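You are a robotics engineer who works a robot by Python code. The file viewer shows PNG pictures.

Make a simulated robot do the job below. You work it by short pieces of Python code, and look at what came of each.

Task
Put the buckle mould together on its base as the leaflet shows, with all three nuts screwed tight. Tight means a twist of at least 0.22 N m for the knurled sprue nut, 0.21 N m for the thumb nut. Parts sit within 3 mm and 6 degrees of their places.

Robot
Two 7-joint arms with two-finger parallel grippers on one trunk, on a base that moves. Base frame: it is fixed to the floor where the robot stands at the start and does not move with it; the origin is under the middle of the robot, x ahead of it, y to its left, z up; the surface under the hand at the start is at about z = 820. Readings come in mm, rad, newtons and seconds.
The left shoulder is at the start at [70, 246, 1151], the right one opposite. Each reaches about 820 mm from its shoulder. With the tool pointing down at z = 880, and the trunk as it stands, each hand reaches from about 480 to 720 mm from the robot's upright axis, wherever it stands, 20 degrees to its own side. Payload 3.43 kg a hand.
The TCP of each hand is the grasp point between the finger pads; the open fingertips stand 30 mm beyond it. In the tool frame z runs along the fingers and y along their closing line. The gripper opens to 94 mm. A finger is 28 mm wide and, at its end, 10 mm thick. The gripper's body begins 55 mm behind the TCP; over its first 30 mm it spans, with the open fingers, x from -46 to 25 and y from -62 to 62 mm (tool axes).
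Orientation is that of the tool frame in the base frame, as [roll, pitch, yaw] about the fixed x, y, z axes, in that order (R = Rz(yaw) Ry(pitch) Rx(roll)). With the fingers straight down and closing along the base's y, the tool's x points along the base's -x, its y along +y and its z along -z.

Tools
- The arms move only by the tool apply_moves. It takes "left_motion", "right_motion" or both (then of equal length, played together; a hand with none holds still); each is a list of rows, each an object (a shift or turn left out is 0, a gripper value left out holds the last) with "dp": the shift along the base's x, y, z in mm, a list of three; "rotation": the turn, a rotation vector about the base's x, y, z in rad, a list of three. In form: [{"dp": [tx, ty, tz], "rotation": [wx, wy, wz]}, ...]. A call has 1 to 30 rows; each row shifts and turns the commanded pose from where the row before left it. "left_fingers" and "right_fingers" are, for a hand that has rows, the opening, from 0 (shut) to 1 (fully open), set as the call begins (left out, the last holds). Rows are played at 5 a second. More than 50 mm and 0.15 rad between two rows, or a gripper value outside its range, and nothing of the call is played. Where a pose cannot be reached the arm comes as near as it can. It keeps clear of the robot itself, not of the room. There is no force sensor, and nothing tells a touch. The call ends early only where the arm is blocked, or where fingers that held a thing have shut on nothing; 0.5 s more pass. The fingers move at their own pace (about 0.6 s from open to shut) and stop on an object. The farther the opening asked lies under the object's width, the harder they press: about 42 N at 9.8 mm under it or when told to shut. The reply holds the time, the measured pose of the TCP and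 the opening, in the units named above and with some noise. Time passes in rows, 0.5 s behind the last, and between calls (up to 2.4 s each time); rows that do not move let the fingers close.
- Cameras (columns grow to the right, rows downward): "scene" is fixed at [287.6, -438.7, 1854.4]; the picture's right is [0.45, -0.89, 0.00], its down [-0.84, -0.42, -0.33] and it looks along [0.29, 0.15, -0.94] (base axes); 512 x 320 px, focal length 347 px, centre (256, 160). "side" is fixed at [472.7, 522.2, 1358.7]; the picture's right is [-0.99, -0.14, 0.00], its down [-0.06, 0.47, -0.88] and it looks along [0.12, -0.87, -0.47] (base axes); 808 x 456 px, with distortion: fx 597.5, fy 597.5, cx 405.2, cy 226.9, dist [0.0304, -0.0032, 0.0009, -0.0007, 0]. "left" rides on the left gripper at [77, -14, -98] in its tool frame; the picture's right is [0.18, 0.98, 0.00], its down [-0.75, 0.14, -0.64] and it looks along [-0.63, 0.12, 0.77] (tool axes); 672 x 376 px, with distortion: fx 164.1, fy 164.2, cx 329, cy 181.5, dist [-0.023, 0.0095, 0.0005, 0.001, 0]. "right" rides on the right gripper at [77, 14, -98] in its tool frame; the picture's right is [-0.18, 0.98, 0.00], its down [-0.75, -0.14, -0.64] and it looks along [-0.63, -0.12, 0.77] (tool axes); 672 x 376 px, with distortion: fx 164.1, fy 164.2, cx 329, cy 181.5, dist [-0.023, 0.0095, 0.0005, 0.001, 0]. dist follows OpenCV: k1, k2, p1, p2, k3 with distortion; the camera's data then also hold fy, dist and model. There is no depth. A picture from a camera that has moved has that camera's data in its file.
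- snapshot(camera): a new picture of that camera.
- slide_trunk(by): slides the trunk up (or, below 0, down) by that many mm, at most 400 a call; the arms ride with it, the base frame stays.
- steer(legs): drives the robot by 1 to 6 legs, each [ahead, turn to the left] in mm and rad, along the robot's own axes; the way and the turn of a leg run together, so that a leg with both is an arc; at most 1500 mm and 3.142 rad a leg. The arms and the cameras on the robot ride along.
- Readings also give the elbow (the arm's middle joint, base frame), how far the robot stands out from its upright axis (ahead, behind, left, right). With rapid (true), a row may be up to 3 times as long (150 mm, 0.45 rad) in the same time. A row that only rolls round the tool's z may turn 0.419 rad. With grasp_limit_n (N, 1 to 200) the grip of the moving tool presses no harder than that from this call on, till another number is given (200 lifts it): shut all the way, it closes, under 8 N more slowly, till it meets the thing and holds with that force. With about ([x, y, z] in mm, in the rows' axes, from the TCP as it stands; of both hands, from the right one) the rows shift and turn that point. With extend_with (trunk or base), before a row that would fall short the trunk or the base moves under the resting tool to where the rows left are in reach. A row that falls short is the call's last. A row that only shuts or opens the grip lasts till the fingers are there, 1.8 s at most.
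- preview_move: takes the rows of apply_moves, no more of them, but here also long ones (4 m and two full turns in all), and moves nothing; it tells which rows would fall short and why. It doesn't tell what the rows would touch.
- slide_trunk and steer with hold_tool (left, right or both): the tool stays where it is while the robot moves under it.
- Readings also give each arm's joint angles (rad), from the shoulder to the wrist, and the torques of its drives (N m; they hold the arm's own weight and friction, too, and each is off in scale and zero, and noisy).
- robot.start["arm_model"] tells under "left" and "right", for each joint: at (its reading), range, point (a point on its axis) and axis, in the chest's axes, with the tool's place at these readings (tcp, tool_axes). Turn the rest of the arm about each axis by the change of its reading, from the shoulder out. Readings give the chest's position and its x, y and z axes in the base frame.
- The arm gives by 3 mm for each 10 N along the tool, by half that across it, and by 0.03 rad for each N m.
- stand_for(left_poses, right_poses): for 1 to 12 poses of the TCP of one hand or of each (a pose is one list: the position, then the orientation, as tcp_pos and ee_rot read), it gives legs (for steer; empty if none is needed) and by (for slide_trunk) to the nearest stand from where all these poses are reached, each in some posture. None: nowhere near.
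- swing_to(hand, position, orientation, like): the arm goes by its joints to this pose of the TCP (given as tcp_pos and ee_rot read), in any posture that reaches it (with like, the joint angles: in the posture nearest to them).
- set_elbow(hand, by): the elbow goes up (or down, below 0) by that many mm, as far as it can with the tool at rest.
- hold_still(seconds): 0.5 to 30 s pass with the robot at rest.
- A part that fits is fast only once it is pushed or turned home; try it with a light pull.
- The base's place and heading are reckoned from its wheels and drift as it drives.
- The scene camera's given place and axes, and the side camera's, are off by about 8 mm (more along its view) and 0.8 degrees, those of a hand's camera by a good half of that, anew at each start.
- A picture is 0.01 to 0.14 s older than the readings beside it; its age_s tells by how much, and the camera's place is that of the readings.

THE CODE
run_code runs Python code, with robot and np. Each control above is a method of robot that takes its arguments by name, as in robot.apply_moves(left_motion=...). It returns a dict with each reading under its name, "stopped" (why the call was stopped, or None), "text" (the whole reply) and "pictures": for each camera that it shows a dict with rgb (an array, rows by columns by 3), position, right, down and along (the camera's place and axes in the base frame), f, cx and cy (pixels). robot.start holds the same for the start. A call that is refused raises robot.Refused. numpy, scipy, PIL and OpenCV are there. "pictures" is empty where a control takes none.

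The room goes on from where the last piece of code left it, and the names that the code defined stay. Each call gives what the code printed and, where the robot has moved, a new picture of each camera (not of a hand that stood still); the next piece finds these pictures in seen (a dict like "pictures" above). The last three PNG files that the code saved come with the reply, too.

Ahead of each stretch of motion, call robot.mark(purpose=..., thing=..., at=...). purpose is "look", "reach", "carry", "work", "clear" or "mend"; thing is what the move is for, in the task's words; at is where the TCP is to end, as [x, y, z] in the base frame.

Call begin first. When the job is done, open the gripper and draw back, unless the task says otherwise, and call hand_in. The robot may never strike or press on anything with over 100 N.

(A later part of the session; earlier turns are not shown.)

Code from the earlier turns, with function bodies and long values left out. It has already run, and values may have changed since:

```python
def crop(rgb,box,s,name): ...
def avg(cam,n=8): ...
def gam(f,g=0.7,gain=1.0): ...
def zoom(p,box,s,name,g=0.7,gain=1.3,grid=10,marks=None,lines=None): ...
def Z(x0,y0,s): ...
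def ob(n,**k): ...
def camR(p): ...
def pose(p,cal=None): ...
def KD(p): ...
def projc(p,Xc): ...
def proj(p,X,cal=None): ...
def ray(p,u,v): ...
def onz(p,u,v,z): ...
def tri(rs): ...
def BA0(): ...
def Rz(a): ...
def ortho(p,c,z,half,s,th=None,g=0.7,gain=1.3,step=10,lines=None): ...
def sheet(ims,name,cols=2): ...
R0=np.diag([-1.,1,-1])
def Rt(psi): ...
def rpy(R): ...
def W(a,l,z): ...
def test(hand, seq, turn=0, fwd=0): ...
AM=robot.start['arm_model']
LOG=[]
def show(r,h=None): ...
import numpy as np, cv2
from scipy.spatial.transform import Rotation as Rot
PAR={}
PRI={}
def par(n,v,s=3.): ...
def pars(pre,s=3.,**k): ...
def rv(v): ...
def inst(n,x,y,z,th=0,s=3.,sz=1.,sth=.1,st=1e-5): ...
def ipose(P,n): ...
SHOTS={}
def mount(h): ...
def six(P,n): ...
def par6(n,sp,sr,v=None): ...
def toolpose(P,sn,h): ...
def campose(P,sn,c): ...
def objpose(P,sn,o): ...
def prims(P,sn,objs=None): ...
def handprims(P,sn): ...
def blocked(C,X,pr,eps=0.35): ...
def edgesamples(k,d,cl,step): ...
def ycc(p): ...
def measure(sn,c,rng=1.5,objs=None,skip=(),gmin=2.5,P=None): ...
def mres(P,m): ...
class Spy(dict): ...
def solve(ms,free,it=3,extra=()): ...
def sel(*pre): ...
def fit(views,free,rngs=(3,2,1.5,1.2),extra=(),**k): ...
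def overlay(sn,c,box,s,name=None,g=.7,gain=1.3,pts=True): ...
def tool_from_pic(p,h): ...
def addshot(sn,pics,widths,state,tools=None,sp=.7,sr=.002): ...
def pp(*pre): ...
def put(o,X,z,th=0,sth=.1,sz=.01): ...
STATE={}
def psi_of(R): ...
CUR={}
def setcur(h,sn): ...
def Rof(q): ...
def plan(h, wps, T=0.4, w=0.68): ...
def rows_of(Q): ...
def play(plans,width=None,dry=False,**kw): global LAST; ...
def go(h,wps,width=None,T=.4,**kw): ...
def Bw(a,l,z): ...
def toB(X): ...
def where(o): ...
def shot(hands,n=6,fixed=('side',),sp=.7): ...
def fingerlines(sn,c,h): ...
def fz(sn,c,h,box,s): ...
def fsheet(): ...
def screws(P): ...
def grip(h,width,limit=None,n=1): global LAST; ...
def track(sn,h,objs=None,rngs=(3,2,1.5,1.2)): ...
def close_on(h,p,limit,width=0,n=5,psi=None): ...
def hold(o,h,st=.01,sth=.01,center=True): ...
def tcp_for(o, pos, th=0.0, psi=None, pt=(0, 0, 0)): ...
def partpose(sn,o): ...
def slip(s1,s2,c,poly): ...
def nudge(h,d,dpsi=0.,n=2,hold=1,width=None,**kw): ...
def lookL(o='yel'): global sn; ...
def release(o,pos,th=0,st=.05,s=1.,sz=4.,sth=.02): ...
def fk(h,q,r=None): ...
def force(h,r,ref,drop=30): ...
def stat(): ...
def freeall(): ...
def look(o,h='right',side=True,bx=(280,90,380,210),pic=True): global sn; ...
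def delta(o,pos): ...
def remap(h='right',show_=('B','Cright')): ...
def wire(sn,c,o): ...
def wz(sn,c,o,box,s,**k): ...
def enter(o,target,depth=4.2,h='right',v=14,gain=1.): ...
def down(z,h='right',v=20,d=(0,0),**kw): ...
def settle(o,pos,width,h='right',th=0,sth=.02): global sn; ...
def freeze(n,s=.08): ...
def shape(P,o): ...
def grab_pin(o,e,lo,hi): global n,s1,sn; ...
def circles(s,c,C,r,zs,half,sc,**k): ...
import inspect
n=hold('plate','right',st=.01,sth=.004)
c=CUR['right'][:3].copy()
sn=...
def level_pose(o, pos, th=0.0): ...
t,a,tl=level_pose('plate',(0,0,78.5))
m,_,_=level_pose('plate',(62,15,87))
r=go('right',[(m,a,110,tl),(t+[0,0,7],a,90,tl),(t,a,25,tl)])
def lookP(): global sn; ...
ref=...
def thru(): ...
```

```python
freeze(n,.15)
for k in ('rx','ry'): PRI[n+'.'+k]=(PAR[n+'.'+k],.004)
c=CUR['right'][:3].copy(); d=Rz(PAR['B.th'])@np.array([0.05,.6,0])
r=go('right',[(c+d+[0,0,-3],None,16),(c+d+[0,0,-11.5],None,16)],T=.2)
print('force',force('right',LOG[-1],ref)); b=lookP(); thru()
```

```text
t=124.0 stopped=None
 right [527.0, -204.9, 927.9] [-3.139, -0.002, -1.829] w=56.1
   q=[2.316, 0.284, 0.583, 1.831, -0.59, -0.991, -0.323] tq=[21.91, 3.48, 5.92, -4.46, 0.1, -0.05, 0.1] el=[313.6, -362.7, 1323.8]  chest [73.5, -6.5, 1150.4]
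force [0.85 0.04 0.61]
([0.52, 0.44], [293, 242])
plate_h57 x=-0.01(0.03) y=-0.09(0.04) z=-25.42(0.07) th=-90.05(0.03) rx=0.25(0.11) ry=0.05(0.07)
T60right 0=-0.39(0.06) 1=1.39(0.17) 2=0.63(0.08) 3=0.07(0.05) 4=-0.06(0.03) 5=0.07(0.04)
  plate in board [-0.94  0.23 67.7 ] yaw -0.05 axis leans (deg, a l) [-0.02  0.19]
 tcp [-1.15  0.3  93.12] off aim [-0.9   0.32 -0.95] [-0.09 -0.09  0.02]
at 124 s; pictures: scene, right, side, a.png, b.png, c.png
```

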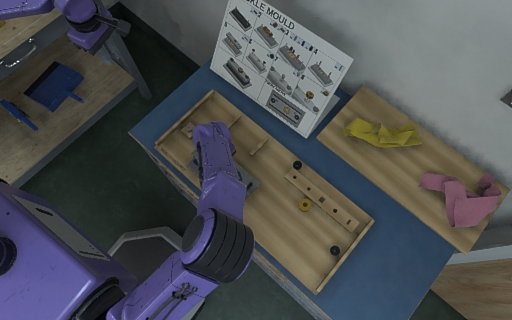

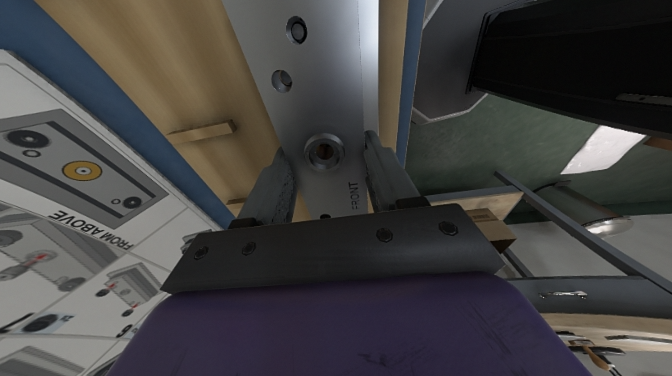

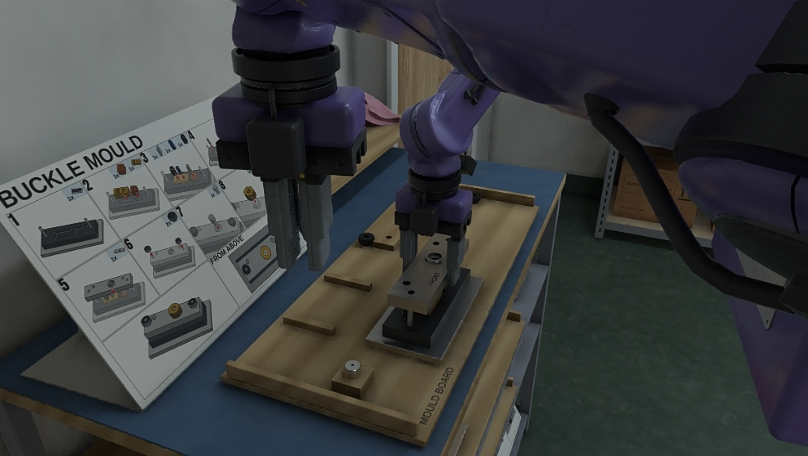

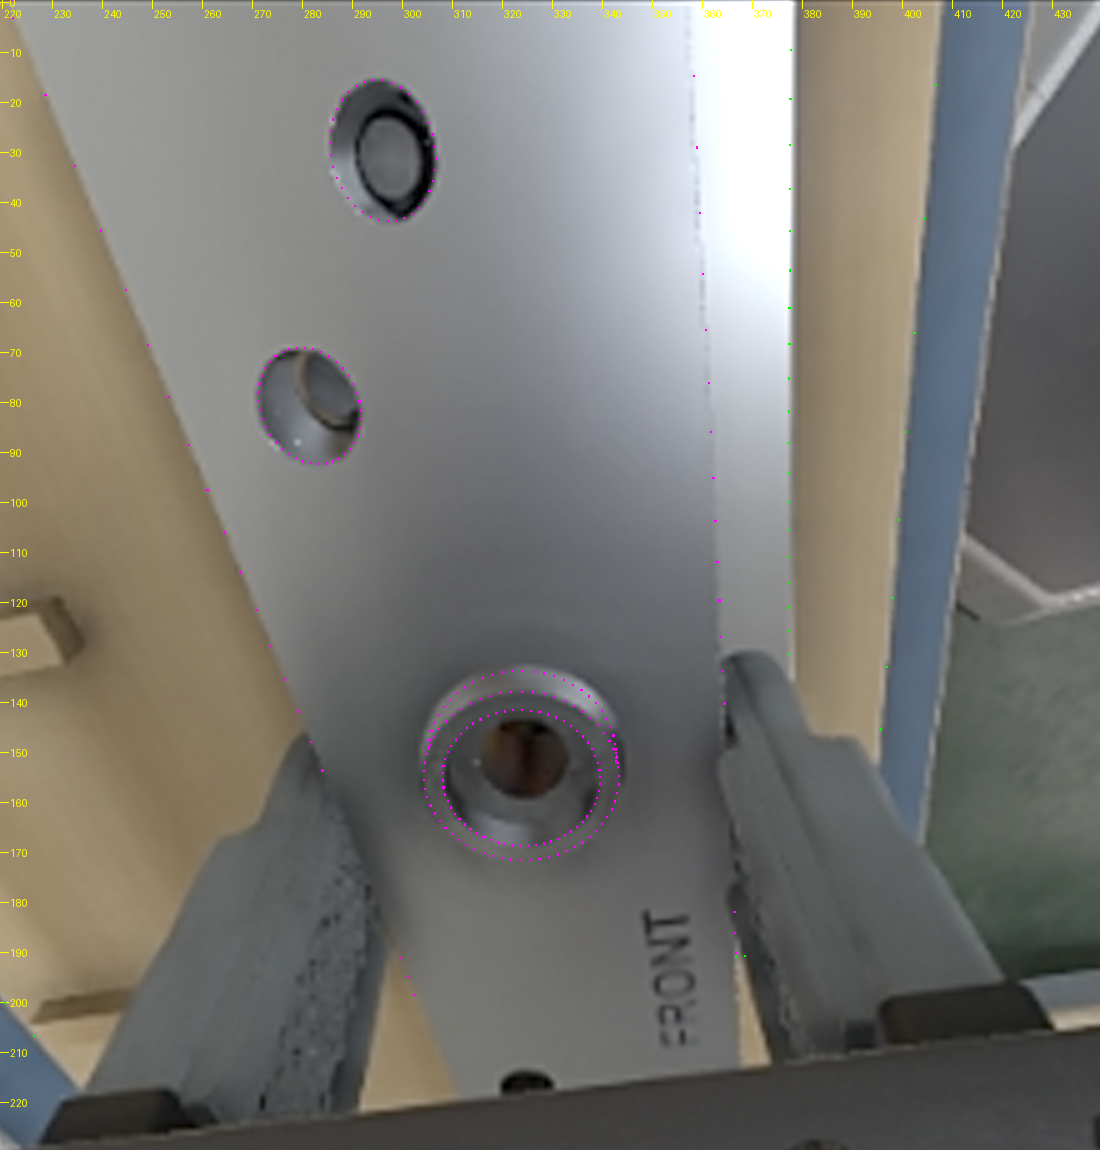

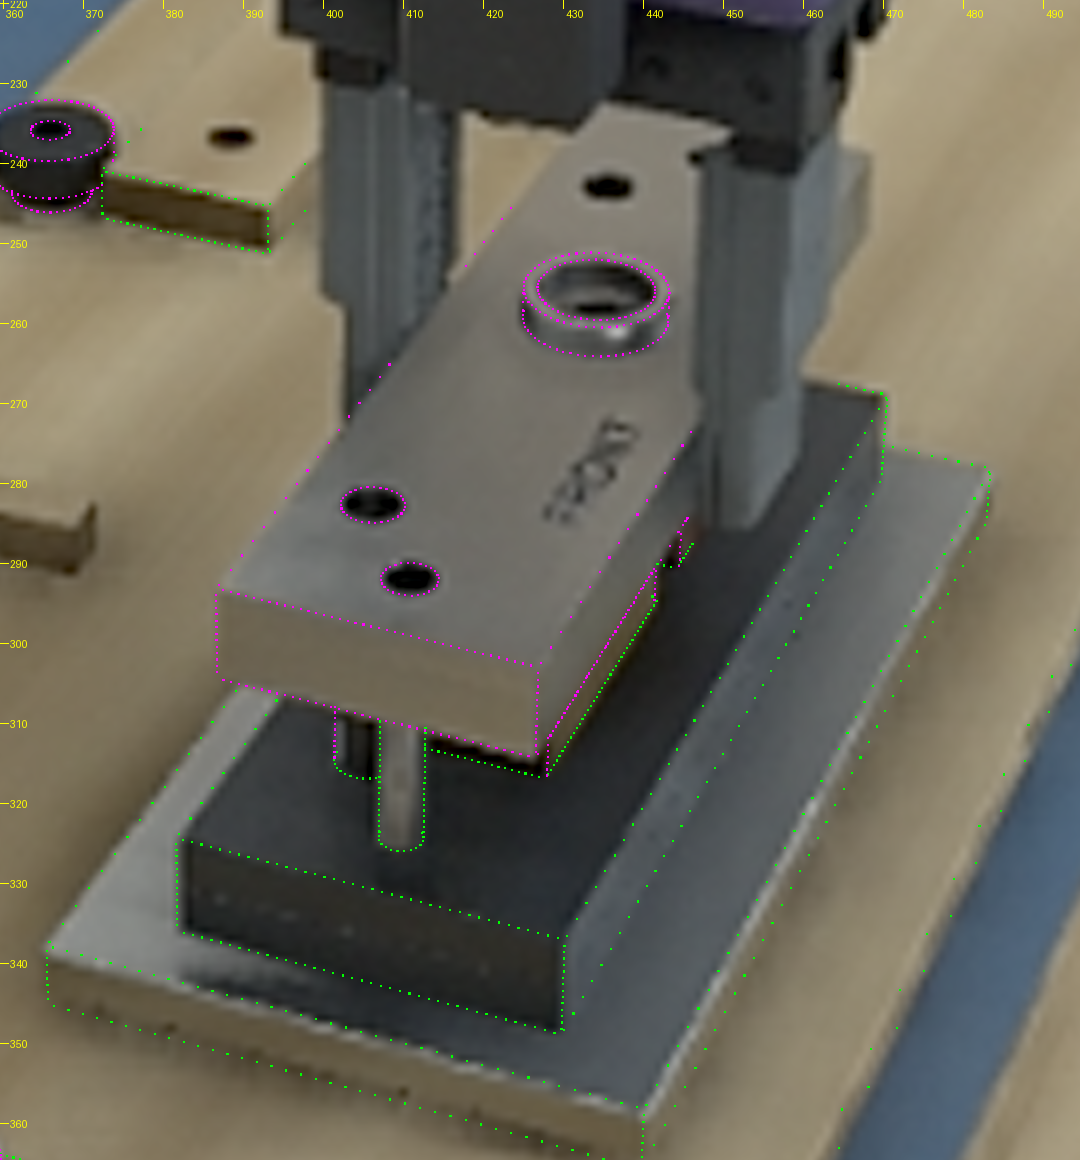

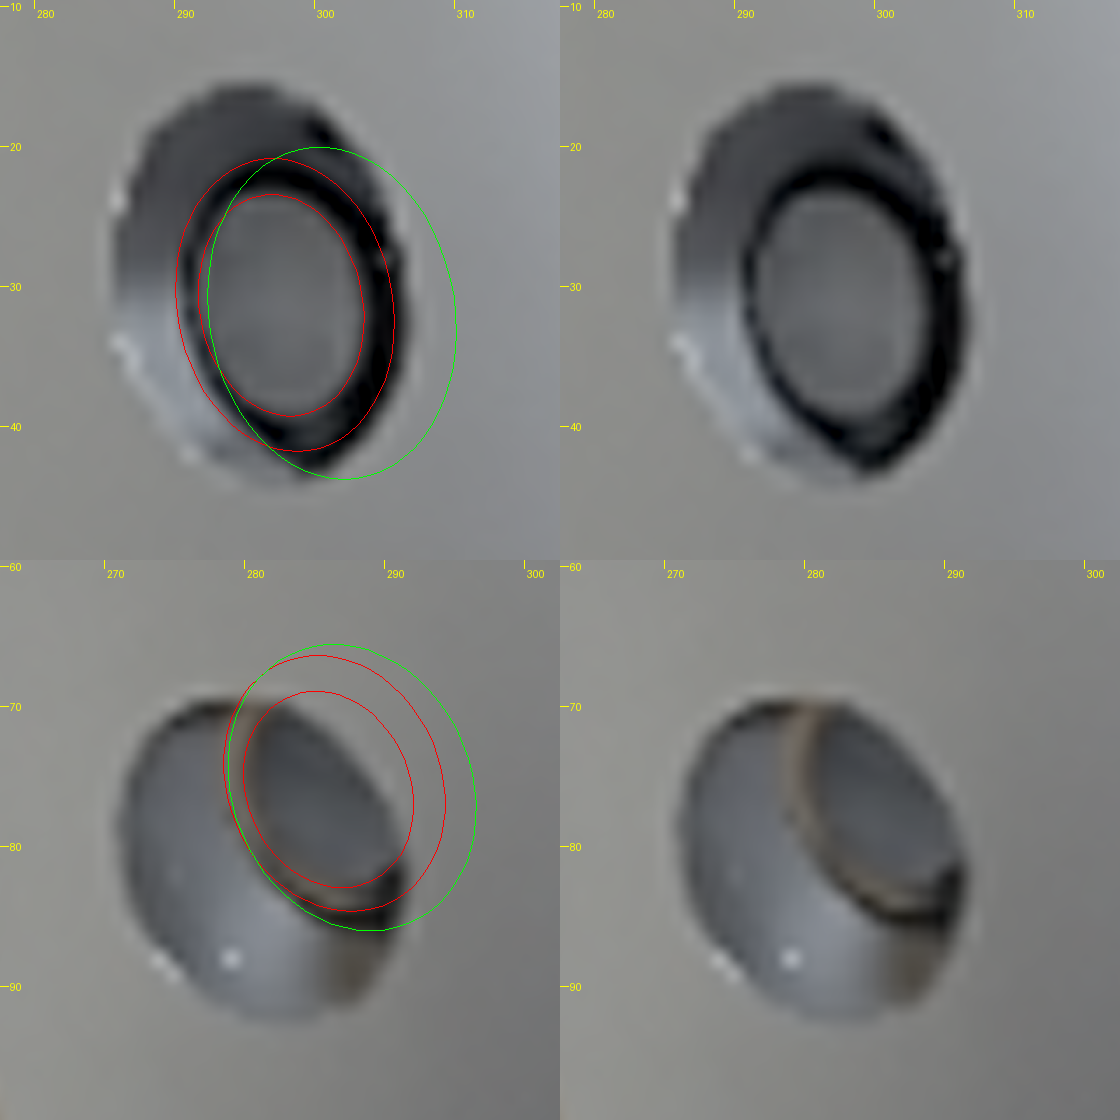

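```python
c=CUR['right'][:3].copy(); d=Rz(PAR['B.th'])@np.array([0.95,-.1,0])
r=go('right',[(c+d+[0,0,-.5],None,6),(c+d+[0,0,-5],None,12),(c+d+[0,0,-16],None,20)],T=.2)
print('force',force('right',LOG[-1],ref)); b=lookP(); thru()
sheet([overlay(sn,'right',(240,0,400,180),5),overlay(sn,'side',(360,220,495,365),6)],'a.png'); 
import os
for f_ in ('b.png','c.png'): os.remove(f_)
```

```text
t=126.0 stopped=None
 right [528.2, -205.3, 913.5] [-3.139, -0.002, -1.829] w=56.1
   q=[2.285, 0.271, 0.571, 1.82, -0.614, -0.958, -0.328] tq=[21.88, 2.48, 6.05, -4.69, 0.12, -0.07, 0.07] el=[316.2, -358.6, 1316.3]  chest [73.2, -6.5, 1150.4]
force [ 0.8  -0.09  0.5 ]
([0.59, 0.52], [339, 236])
plate_h57 x=0.01(0.03) y=-0.26(0.04) z=-25.42(0.06) th=-90.03(0.03) rx=-0.11(0.11) ry=-0.00(0.07)
T61right 0=-0.19(0.04) 1=1.24(0.09) 2=0.21(0.07) 3=0.04(0.05) 4=-0.03(0.03) 5=-0.06(0.03)
  plate in board [-0.18 -0.43 52.97] yaw 0.01 axis leans (deg, a l) [-0.34  0.1 ]
 tcp [-0.54 -0.39 78.39] off aim [-0.34 -0.59  1.27] [0.04 0.05 0.02]
at 126 s; pictures: scene, right, side, a.png
```

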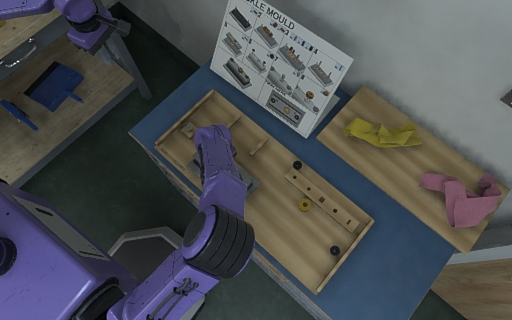

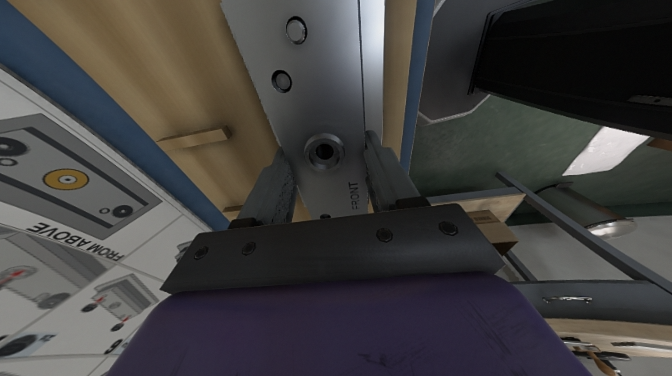

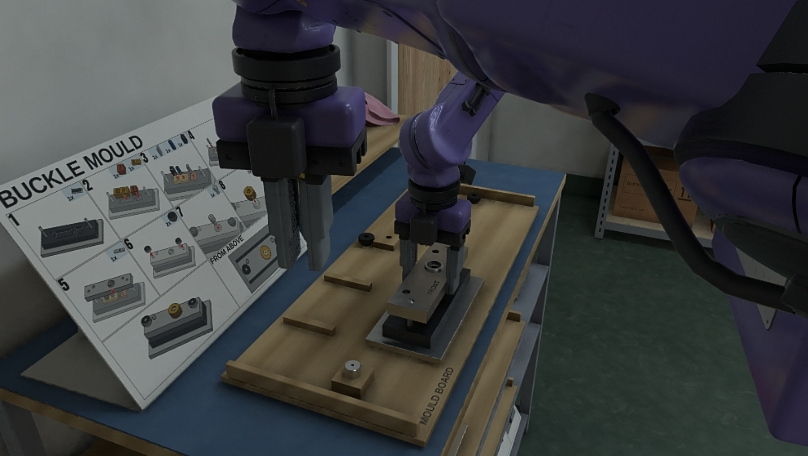

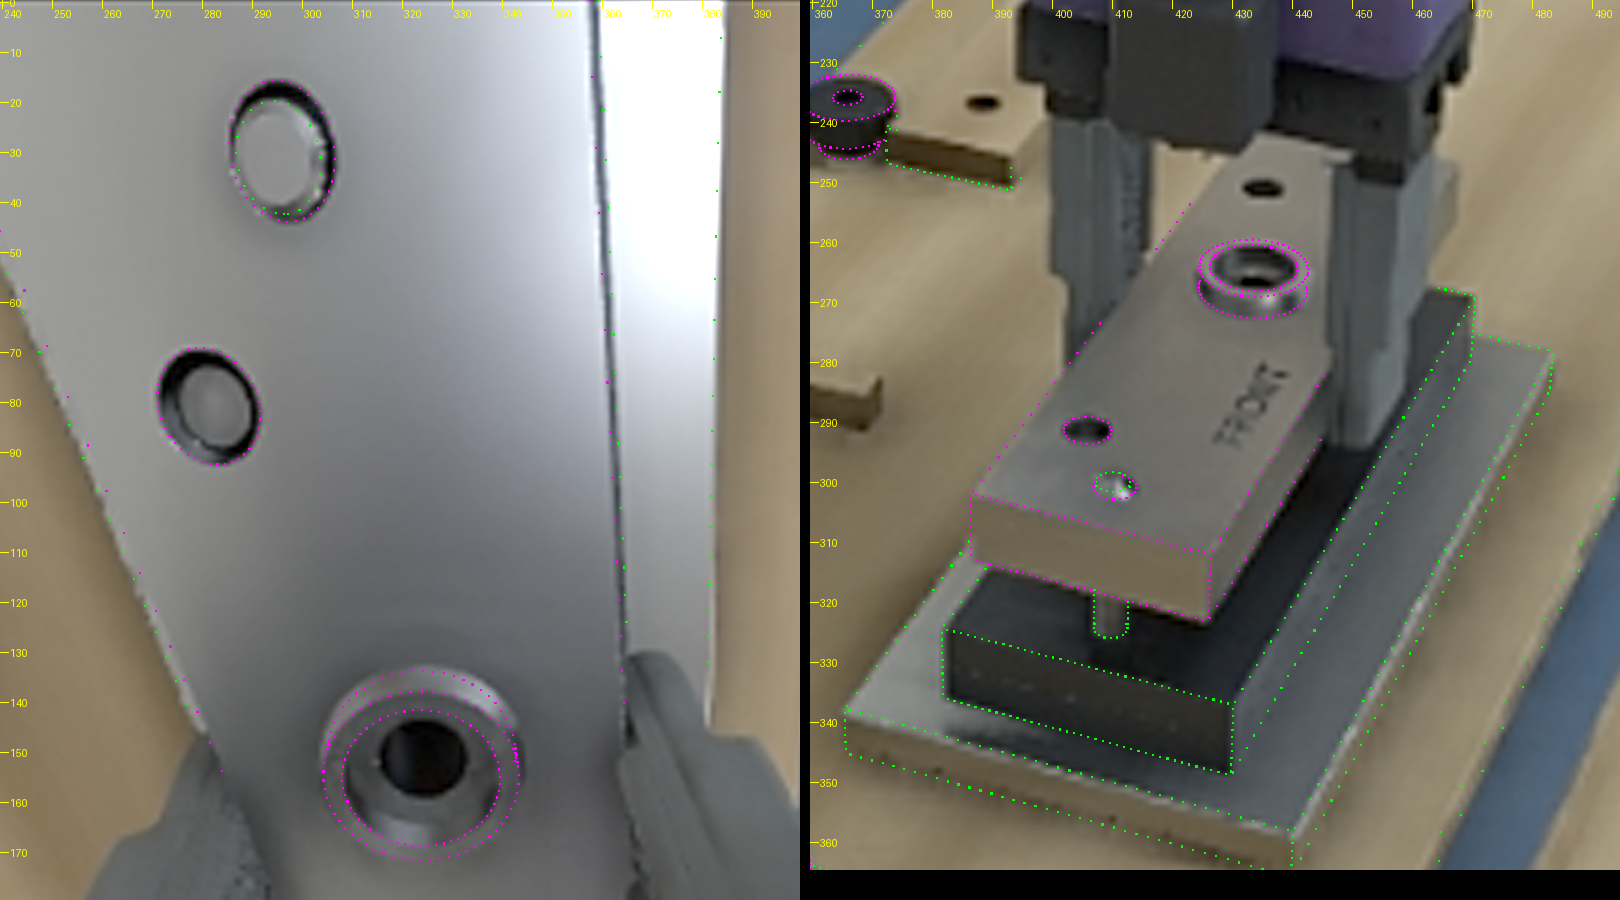

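```python
c=CUR['right'][:3].copy(); d=Rz(PAR['B.th'])@np.array([0.3,.2,0])
r=go('right',[(c+d+[0,0,-8],None,14)],T=.2)
f=force('right',LOG[-1],ref); print('force',f)
if f[2]<4:
    r=go('right',[(c+d+[0,0,-16],None,14)],T=.2); print('force',force('right',LOG[-1],ref))
b=lookP()
sheet([overlay(sn,'right',(240,0,400,180),5),overlay(sn,'side',(360,220,495,365),6)],'a.png'); os.remove('b.png')
```

```text
t=127.1 stopped=None
 right [527.9, -204.3, 904.6] [-3.137, -0.002, -1.829] w=56.1
   q=[2.269, 0.262, 0.564, 1.815, -0.627, -0.937, -0.328] tq=[22.04, 2.45, 5.72, -4.53, -0.09, 0.07, 0.11] el=[321.4, -356.2, 1316.7]  chest [73.3, -6.5, 1150.4]
force [-0.24 -0.25  2.02]
t=128.0 stopped=None
 right [527.7, -204.9, 898.8] [-3.139, 0.0, -1.829] w=56.1
   q=[2.257, 0.257, 0.56, 1.812, -0.634, -0.925, -0.33] tq=[18.62, 2.94, 4.69, -3.58, 0.02, -0.11, -0.03] el=[324.6, -356.0, 1309.5]  chest [72.0, -6.1, 1149.2]
force [0.35 0.25 7.87]
([0.49, 0.55], [375, 223])
plate_h57 x=0.19(0.03) y=-0.21(0.05) z=-25.66(0.06) th=-90.03(0.03) rx=-0.09(0.12) ry=-0.19(0.07)
T62right 0=-0.68(0.03) 1=1.12(0.02) 2=1.84(0.06) 3=-0.07(0.05) 4=0.17(0.02) 5=-0.01(0.03)
  plate in board [-0.17  0.62 40.5 ] yaw -0.00 axis leans (deg, a l) [-0.19  0.05]
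 tcp [-0.42  0.53 66.16] off aim [-0.18  0.72  3.77] [-0.02 -0.1   0.17]
at 128 s; pictures: scene, right, side, a.png
```

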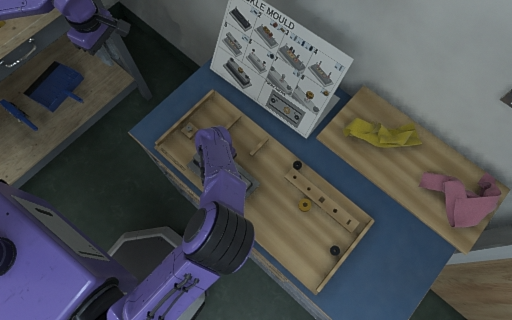

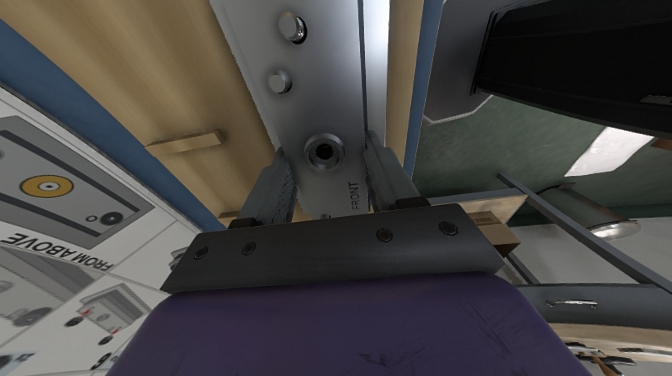

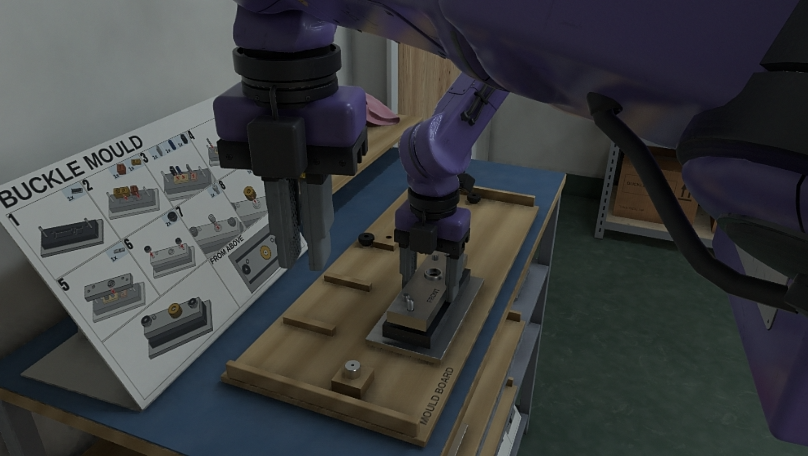

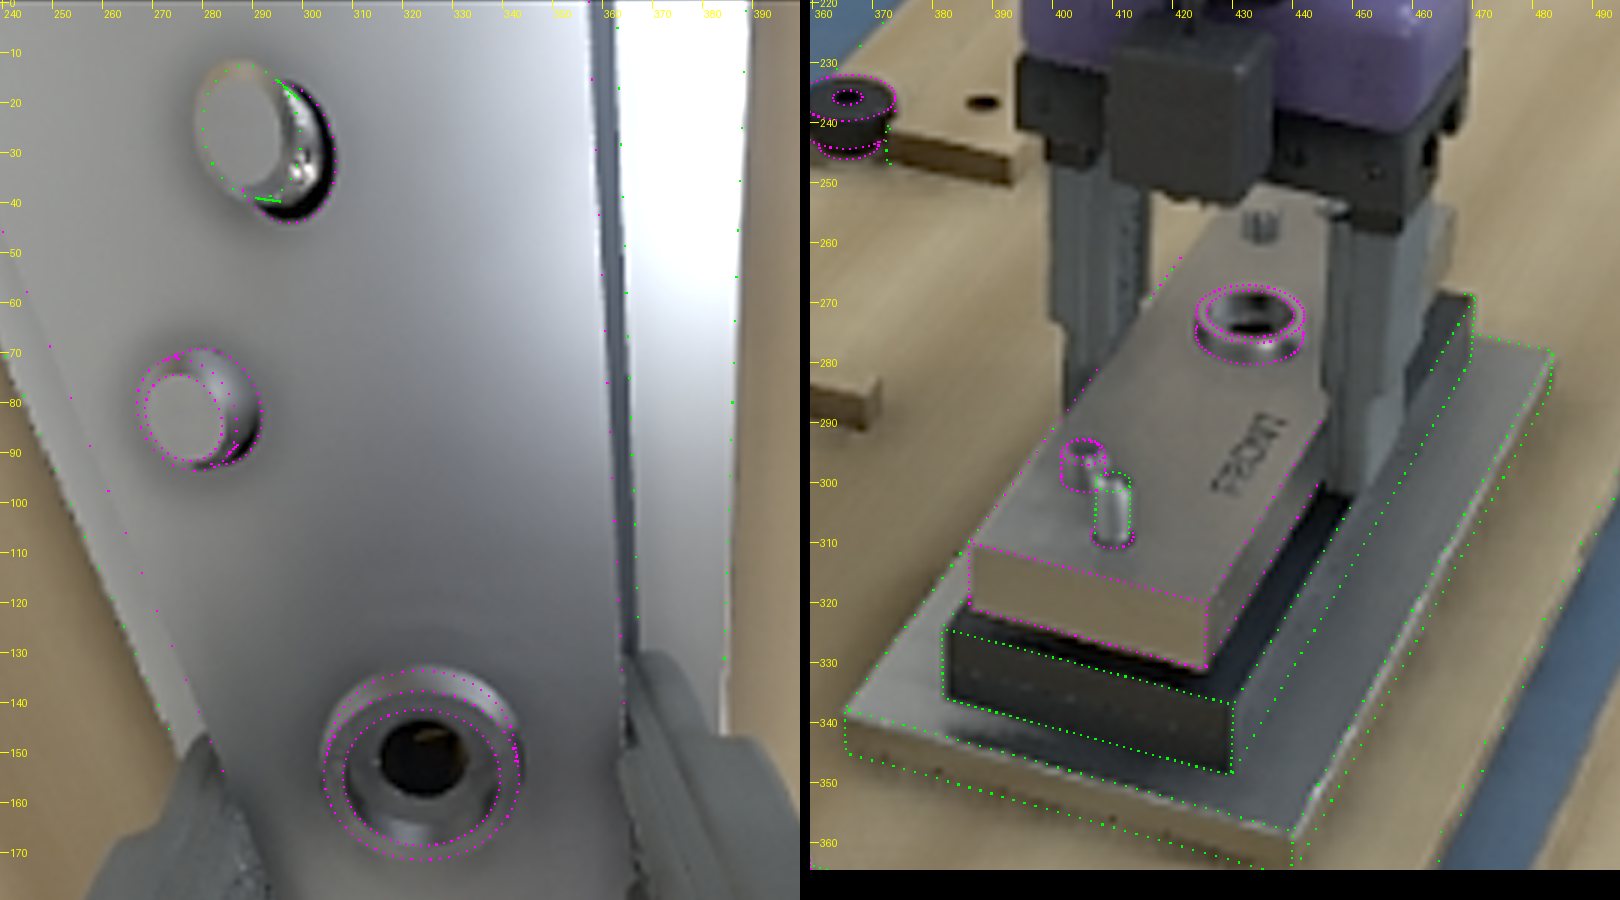

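```python
robot.mark(purpose='clear',thing='top plate',at=[float(x) for x in CUR['right'][:3]])
nudge('right',(0,0,2.5),n=1,hold=0,width=68)
nr=release('plate',(0,0,40.3),0,st=.005,s=.6,sz=2,sth=.005)
prev=sn; sn=shot(['right'],sp=1.5)
track(sn,'right',rngs=(5,4,3,2,1.5))
print(fit([(sn,'right'),(sn,'side',['plate'])],sel(nr,'T'+sn+'right'),rngs=(2,1.5,1.2))); pp(nr); setcur('right',sn); print(toB(CUR['right'][:3]))
sheet([overlay(sn,'right',(240,0,400,180),5),overlay(sn,'side',(360,220,495,365),6)],'a.png')
print(AM['right']['range']); print(LAST['text'])
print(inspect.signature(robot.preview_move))
```

```text
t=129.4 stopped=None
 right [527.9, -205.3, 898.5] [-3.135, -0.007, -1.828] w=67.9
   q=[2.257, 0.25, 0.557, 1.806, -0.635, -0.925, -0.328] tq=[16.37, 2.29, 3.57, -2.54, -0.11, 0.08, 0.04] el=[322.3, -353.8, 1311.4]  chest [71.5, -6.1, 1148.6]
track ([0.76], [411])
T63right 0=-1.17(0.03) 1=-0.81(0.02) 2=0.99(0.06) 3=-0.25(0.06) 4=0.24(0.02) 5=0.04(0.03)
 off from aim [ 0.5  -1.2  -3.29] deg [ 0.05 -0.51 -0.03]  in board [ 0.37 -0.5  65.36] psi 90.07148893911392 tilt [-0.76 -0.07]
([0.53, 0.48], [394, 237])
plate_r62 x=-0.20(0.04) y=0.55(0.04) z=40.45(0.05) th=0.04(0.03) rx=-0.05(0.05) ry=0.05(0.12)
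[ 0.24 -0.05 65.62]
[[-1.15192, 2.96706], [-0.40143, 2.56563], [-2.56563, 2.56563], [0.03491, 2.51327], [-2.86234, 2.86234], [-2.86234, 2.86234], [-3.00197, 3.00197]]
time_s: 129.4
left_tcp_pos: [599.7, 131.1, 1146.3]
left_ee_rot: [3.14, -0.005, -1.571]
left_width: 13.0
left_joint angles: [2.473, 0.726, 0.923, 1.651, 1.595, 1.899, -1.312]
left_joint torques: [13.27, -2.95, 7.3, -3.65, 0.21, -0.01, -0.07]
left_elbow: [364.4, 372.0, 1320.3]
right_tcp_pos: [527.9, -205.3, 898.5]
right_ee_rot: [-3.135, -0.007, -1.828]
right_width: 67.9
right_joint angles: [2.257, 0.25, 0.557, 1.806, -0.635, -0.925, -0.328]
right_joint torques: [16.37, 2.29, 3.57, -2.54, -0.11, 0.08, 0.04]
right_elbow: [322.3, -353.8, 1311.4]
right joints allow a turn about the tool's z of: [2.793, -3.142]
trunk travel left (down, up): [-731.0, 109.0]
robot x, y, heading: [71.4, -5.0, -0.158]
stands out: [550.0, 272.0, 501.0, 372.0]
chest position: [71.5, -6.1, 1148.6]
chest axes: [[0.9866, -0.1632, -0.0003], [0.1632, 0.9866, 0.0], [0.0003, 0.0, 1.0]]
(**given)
at 129 s; pictures: scene, right, side, a.png
```

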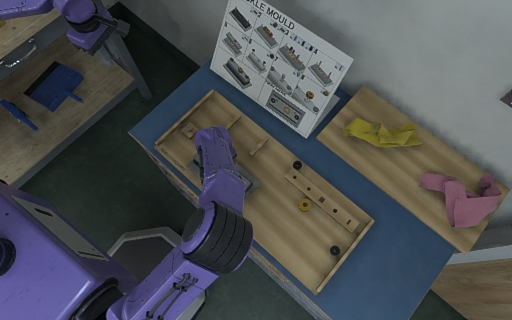

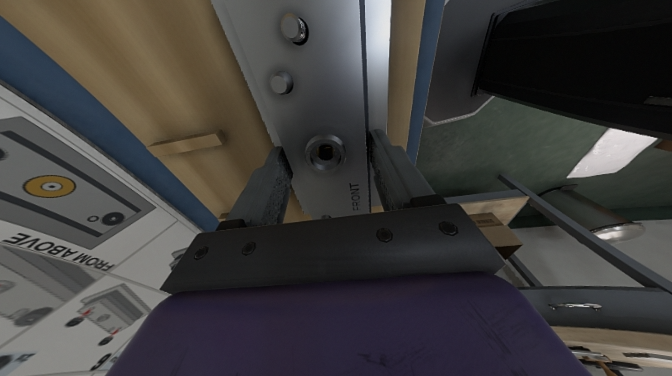

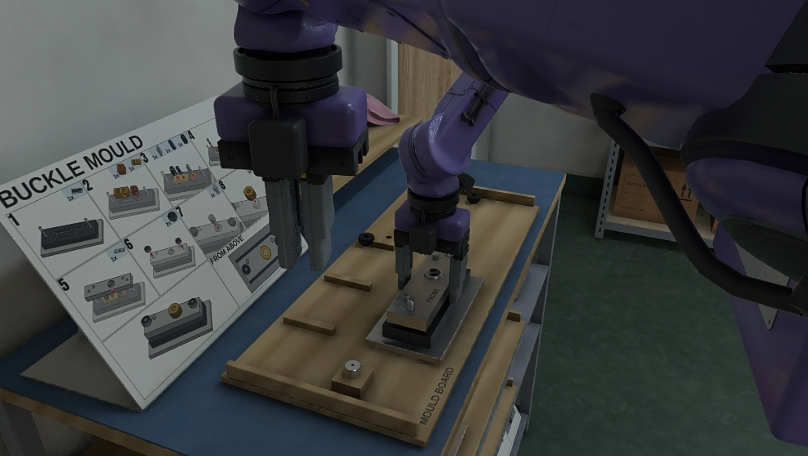

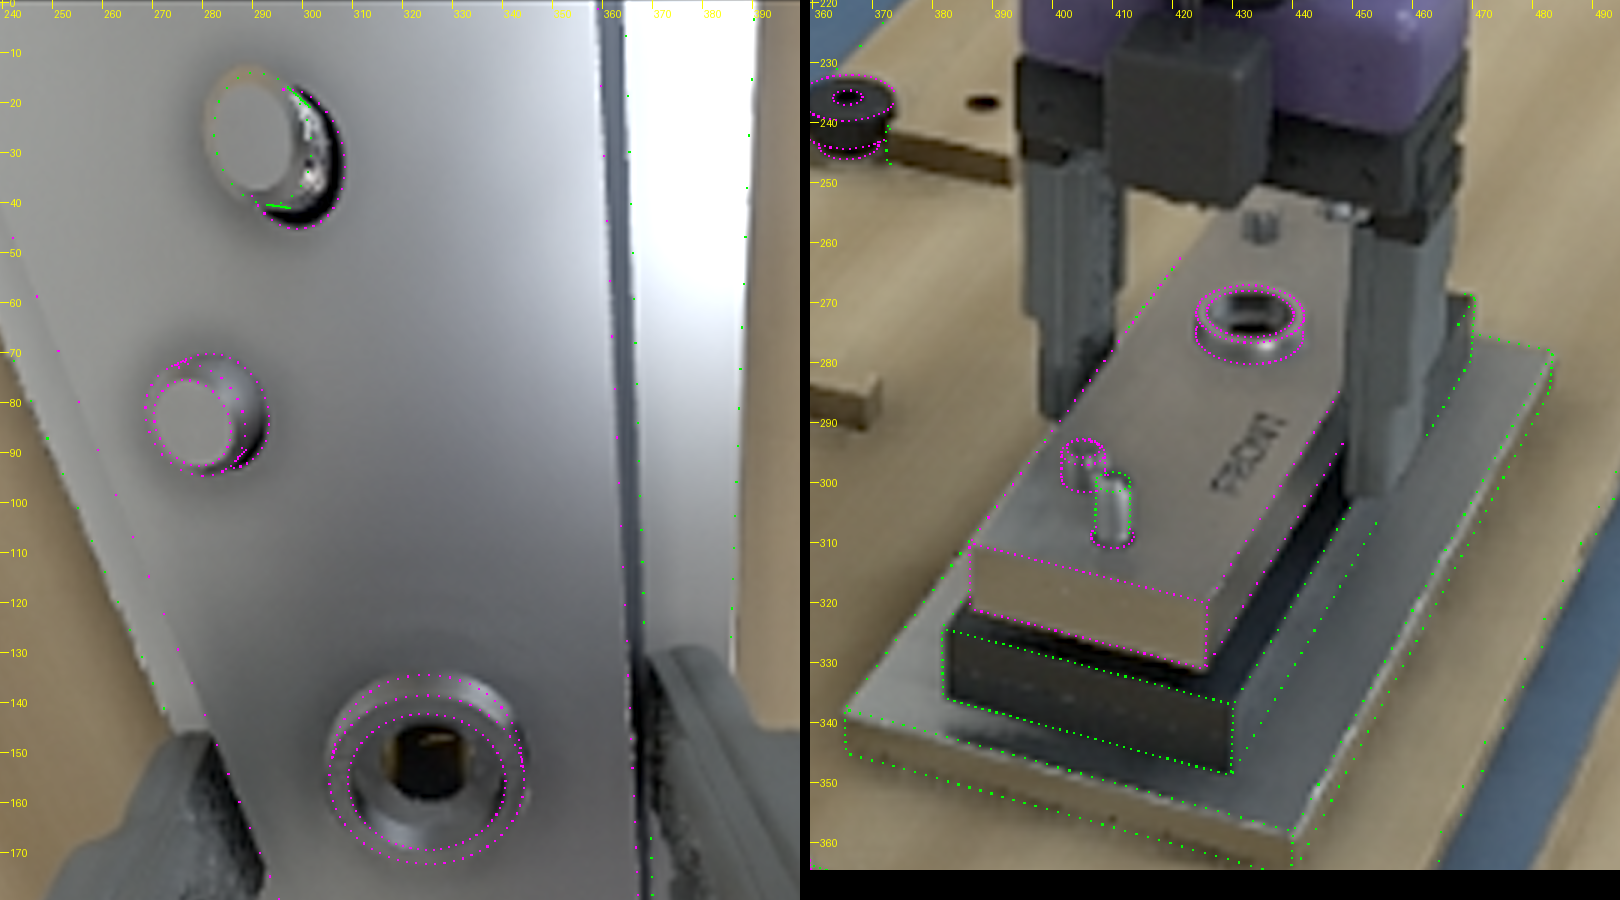

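```python
def pv_turn(posB,psi0_b,dpsi,steps=24,h='right'):
    c=CUR[h]; t=Bw(*posB)
    rows=[{'dp':[0,0,45.]},{'dp':[float(x) for x in t-c[:3]-[0,0,45]],'rotation':[0,0,float(PAR['B.th']+psi0_b-c[3])]}]+[{'rotation':[0,0,dpsi/steps]}]*steps
    return robot.preview_move(**{h+'_motion':rows})
for pos in [(0,-77,98),(0,77,98),(0,-13,92)]:
    for d in (-2*np.pi*.75,2*np.pi*.75):
        r_=pv_turn(pos,np.pi/2,d,27); print(pos,np.degrees(d),r_['text'][:700]); print()
print(r_.keys())
```

```text
(0, -77, 98) -270.0 right hand would fall short: row 29 (row 29: the arm would meet the robot's body; short by 0.0 mm and 0.209 rad; another posture of the arm reaches the last pose; with extend_with the robot looks for a place from which the rows are in reach)

(0, -77, 98) 270.0 right hand would fall short: row 24, 25, 26, 27, 28, 29 (row 24: joint 6, 7 at its end (1 is at the shoulder); short by 2.0 mm and 0.192 rad; another posture of the arm reaches the last pose; with extend_with the robot looks for a place from which the rows are in reach)

(0, 77, 98) -270.0 right hand would fall short: row 25, 26, 27, 28, 29 (row 25: the arm would meet the robot's body; short by 0.0 mm and 0.209 rad; another posture of the arm reaches the last pose; with extend_with the robot looks for a place from which the rows are in reach)

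(0, 77, 98) 270.0 right hand would fall short: row 25, 26, 27, 28, 29 (row 25: joint 6, 7 at its end (1 is at the shoulder); short by 2.0 mm and 0.175 rad; another posture of the arm reaches the last pose; with extend_with the robot looks for a place from which the rows are in reach)

(0, -13, 92) -270.0 right hand would fall short: row 27, 28, 29 (row 27: the arm would meet the robot's body; short by 0.0 mm and 0.157 rad; another posture of the arm reaches the last pose; with extend_with the robot looks for a place from which the rows are in reach)

(0, -13, 92) 270.0 right hand would fall short: row 24, 25, 26, 27, 28, 29 (row 24: joint 6, 7 at its end (1 is at the shoulder); short by 1.0 mm and 0.105 rad; another posture of the arm reaches the last pose; with extend_with the robot looks for a place from which the rows are in reach)

dict_keys(['stopped', 'text', 'right hand would fall short', 'pictures'])
at 129 s; pictures: scene, side
```

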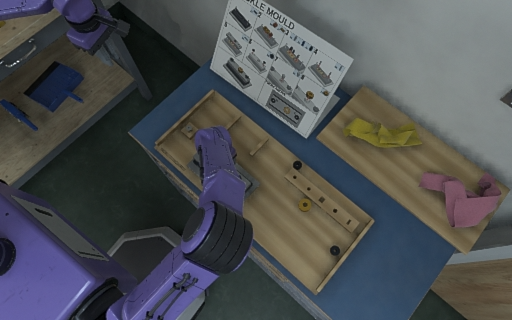

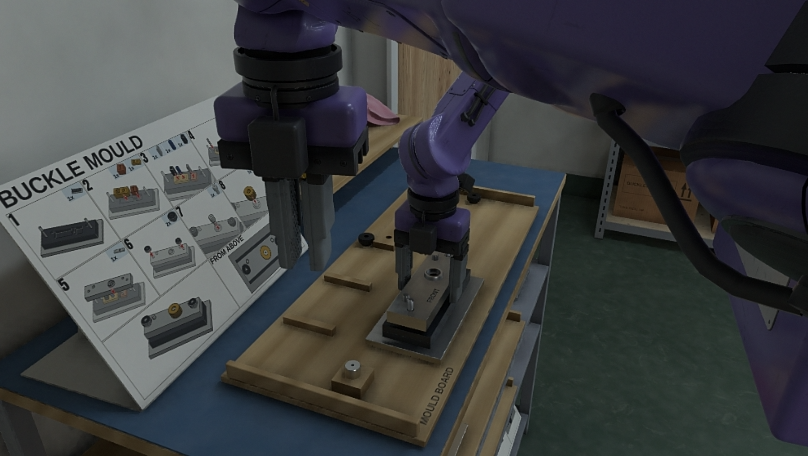

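```python
p,_=where('nut1'); a=PAR['B.th']
g=Bw(p[0],p[1],34.8)
robot.mark(purpose='reach',thing='first thumb nut',at=[float(x) for x in g])
c=toB(CUR['right'][:3]); a0=CUR['right'][3]
wps=[(Bw(c[0],c[1],98),a0,80),(Bw(c[0]+15,c[1]-5,118),a0-.08,140),(Bw(70,-50,118),a0-.55,200),(Bw(p[0]-8,p[1]+8,75),a+.12,200),(g+[0,0,17],a,70)]
r=go('right',wps)
if r:
    sn=shot(['right'],sp=1.2); track(sn,'right',[x for x in stat() if x!='nut1'],rngs=(4,3,2,1.5,1.2))
    print(fit([(sn,'right',['nut1']),(sn,'side',['nut1']),('52','right',['nut1']),('53','right',['nut1'])],sel('nut1_0'))); pp('nut1_0')
    sheet([overlay(sn,'right',(260,70,400,200),7),overlay(sn,'side',(Bw(*p)+[0,0,15],(36,40)),12)],'a.png')
    p,_=where('nut1'); g=Bw(p[0],p[1],34.8); e=(g-CUR['right'][:3])@Rz(CUR['right'][3]); print(p,e)
```

```text
t=133.3 stopped=None
 right [659.4, -396.3, 884.2] [-3.14, 0.007, 2.881] w=67.9
   q=[1.946, 0.239, 0.269, 0.983, -0.08, -1.182, 0.522] tq=[22.18, -1.76, 1.89, -4.33, -0.06, 0.03, 0.16] el=[360.9, -365.7, 1230.2]  chest [71.4, -6.5, 1149.8]
track ([0.53], [419])
T64right 0=-0.22(0.04) 1=0.04(0.03) 2=-0.23(0.06) 3=0.02(0.01) 4=0.29(0.04) 5=0.13(0.01)
 off from aim [-0.15 -0.59 -1.52] deg [-0.08 -0.16 -0.03]  in board [ 175.58 -151.81   50.28] psi -0.07594348800677864 tilt [-0.16 -0.03]
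([0.74, 0.46, 0.76, 0.78], [113, 33, 69, 67])
nut1_0 x=175.56(0.03) y=-151.19(0.02) z=-0.00(0.01)
[ 175.56 -151.19   -0.  ] [ -0.02   0.62 -15.48]
at 133 s; pictures: scene, right, side, a.png
```

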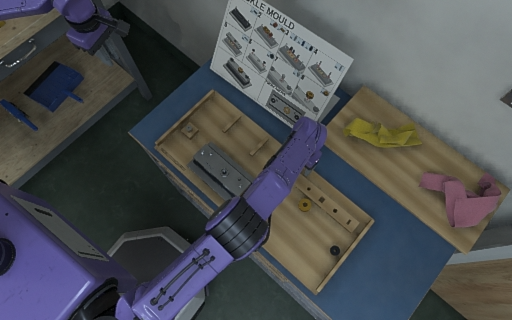

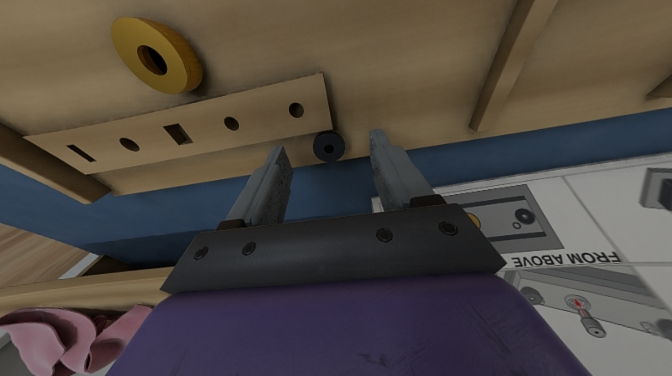

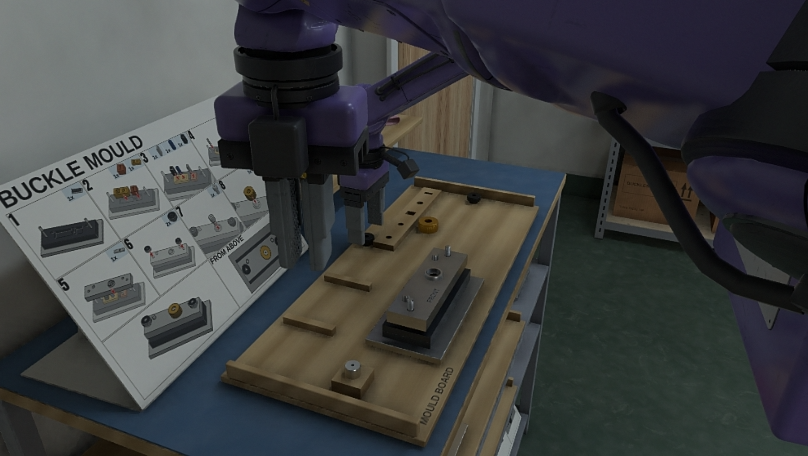

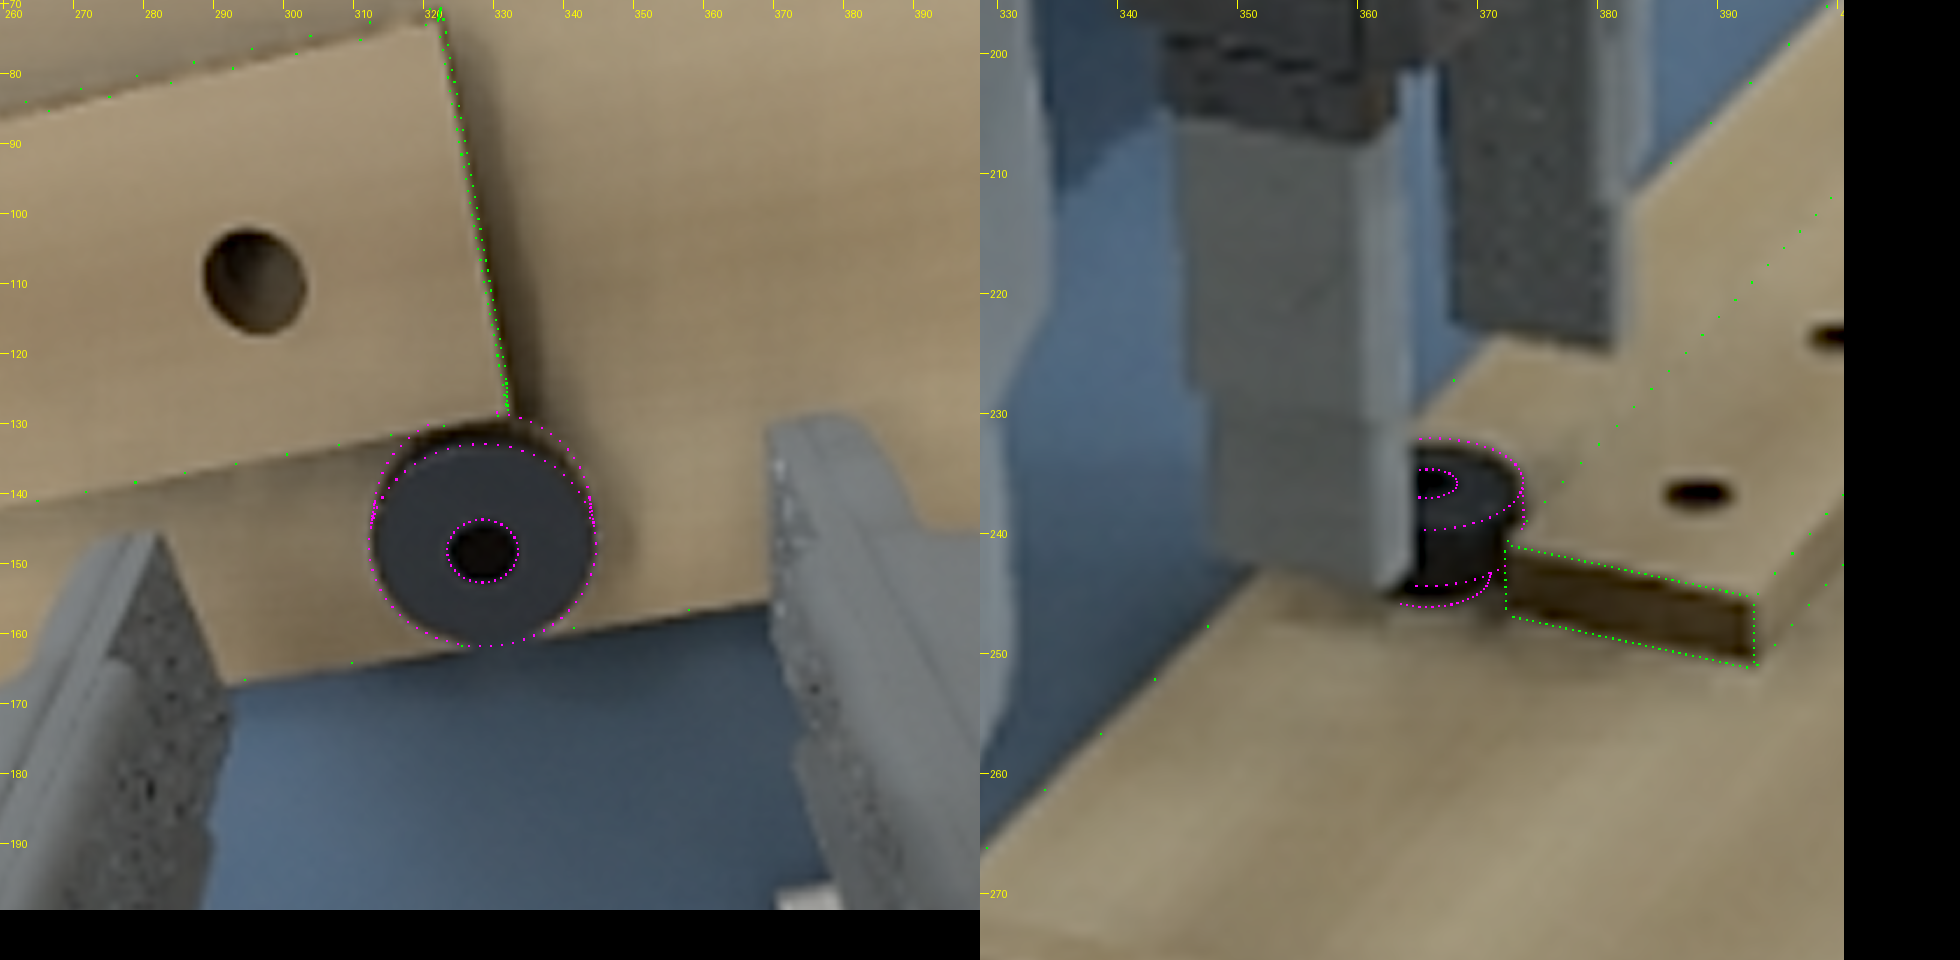

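```python
g=Bw(p[0]+.2,p[1]-.15,36.3)
r=go('right',[(g,a,35)],width=40,T=.2)
sn=shot(['right'],sp=1.2); track(sn,'right',[x for x in stat() if x!='nut1'],rngs=(4,3,2,1.5,1.2))
print(fit([(sn,'right',['nut1']),('64','right',['nut1']),('64','side',['nut1']),('52','right',['nut1'])],sel('nut1_0'))); pp('nut1_0')
sheet([overlay(sn,'right',(260,70,400,200),7),overlay(sn,'side',(Bw(*p)+[0,0,15],(36,40)),12)],'a.png')
p,_=where('nut1'); g=Bw(p[0],p[1],36.3); e=(g-CUR['right'][:3])@Rz(CUR['right'][3]); print(p,e)
```

```text
t=134.3 stopped=None
 right [657.8, -394.8, 870.9] [-3.14, 0.007, 2.88] w=40.1
   q=[1.918, 0.234, 0.267, 0.97, -0.084, -1.161, 0.513] tq=[21.27, -1.63, 1.89, -4.53, -0.04, 0.07, 0.05] el=[361.1, -364.9, 1220.3]  chest [71.5, -6.4, 1149.8]
track ([0.6], [408])
T65right 0=0.31(0.03) 1=-0.25(0.03) 2=-0.27(0.05) 3=-0.06(0.01) 4=0.09(0.03) 5=-0.10(0.01)
 off from aim [-0.31  0.48  0.59] deg [-0.23 -0.26 -0.17]  in board [ 175.34 -150.96   36.89] psi -0.22538683230370457 tilt [-0.26 -0.17]
([0.95, 0.71, 0.41, 0.68], [114, 112, 33, 70])
nut1_0 x=175.54(0.03) y=-151.17(0.02) z=-0.00(0.01)
[ 175.54 -151.17   -0.  ] [ 0.2  -0.21 -0.59]
at 134 s; pictures: scene, right, side, a.png
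```

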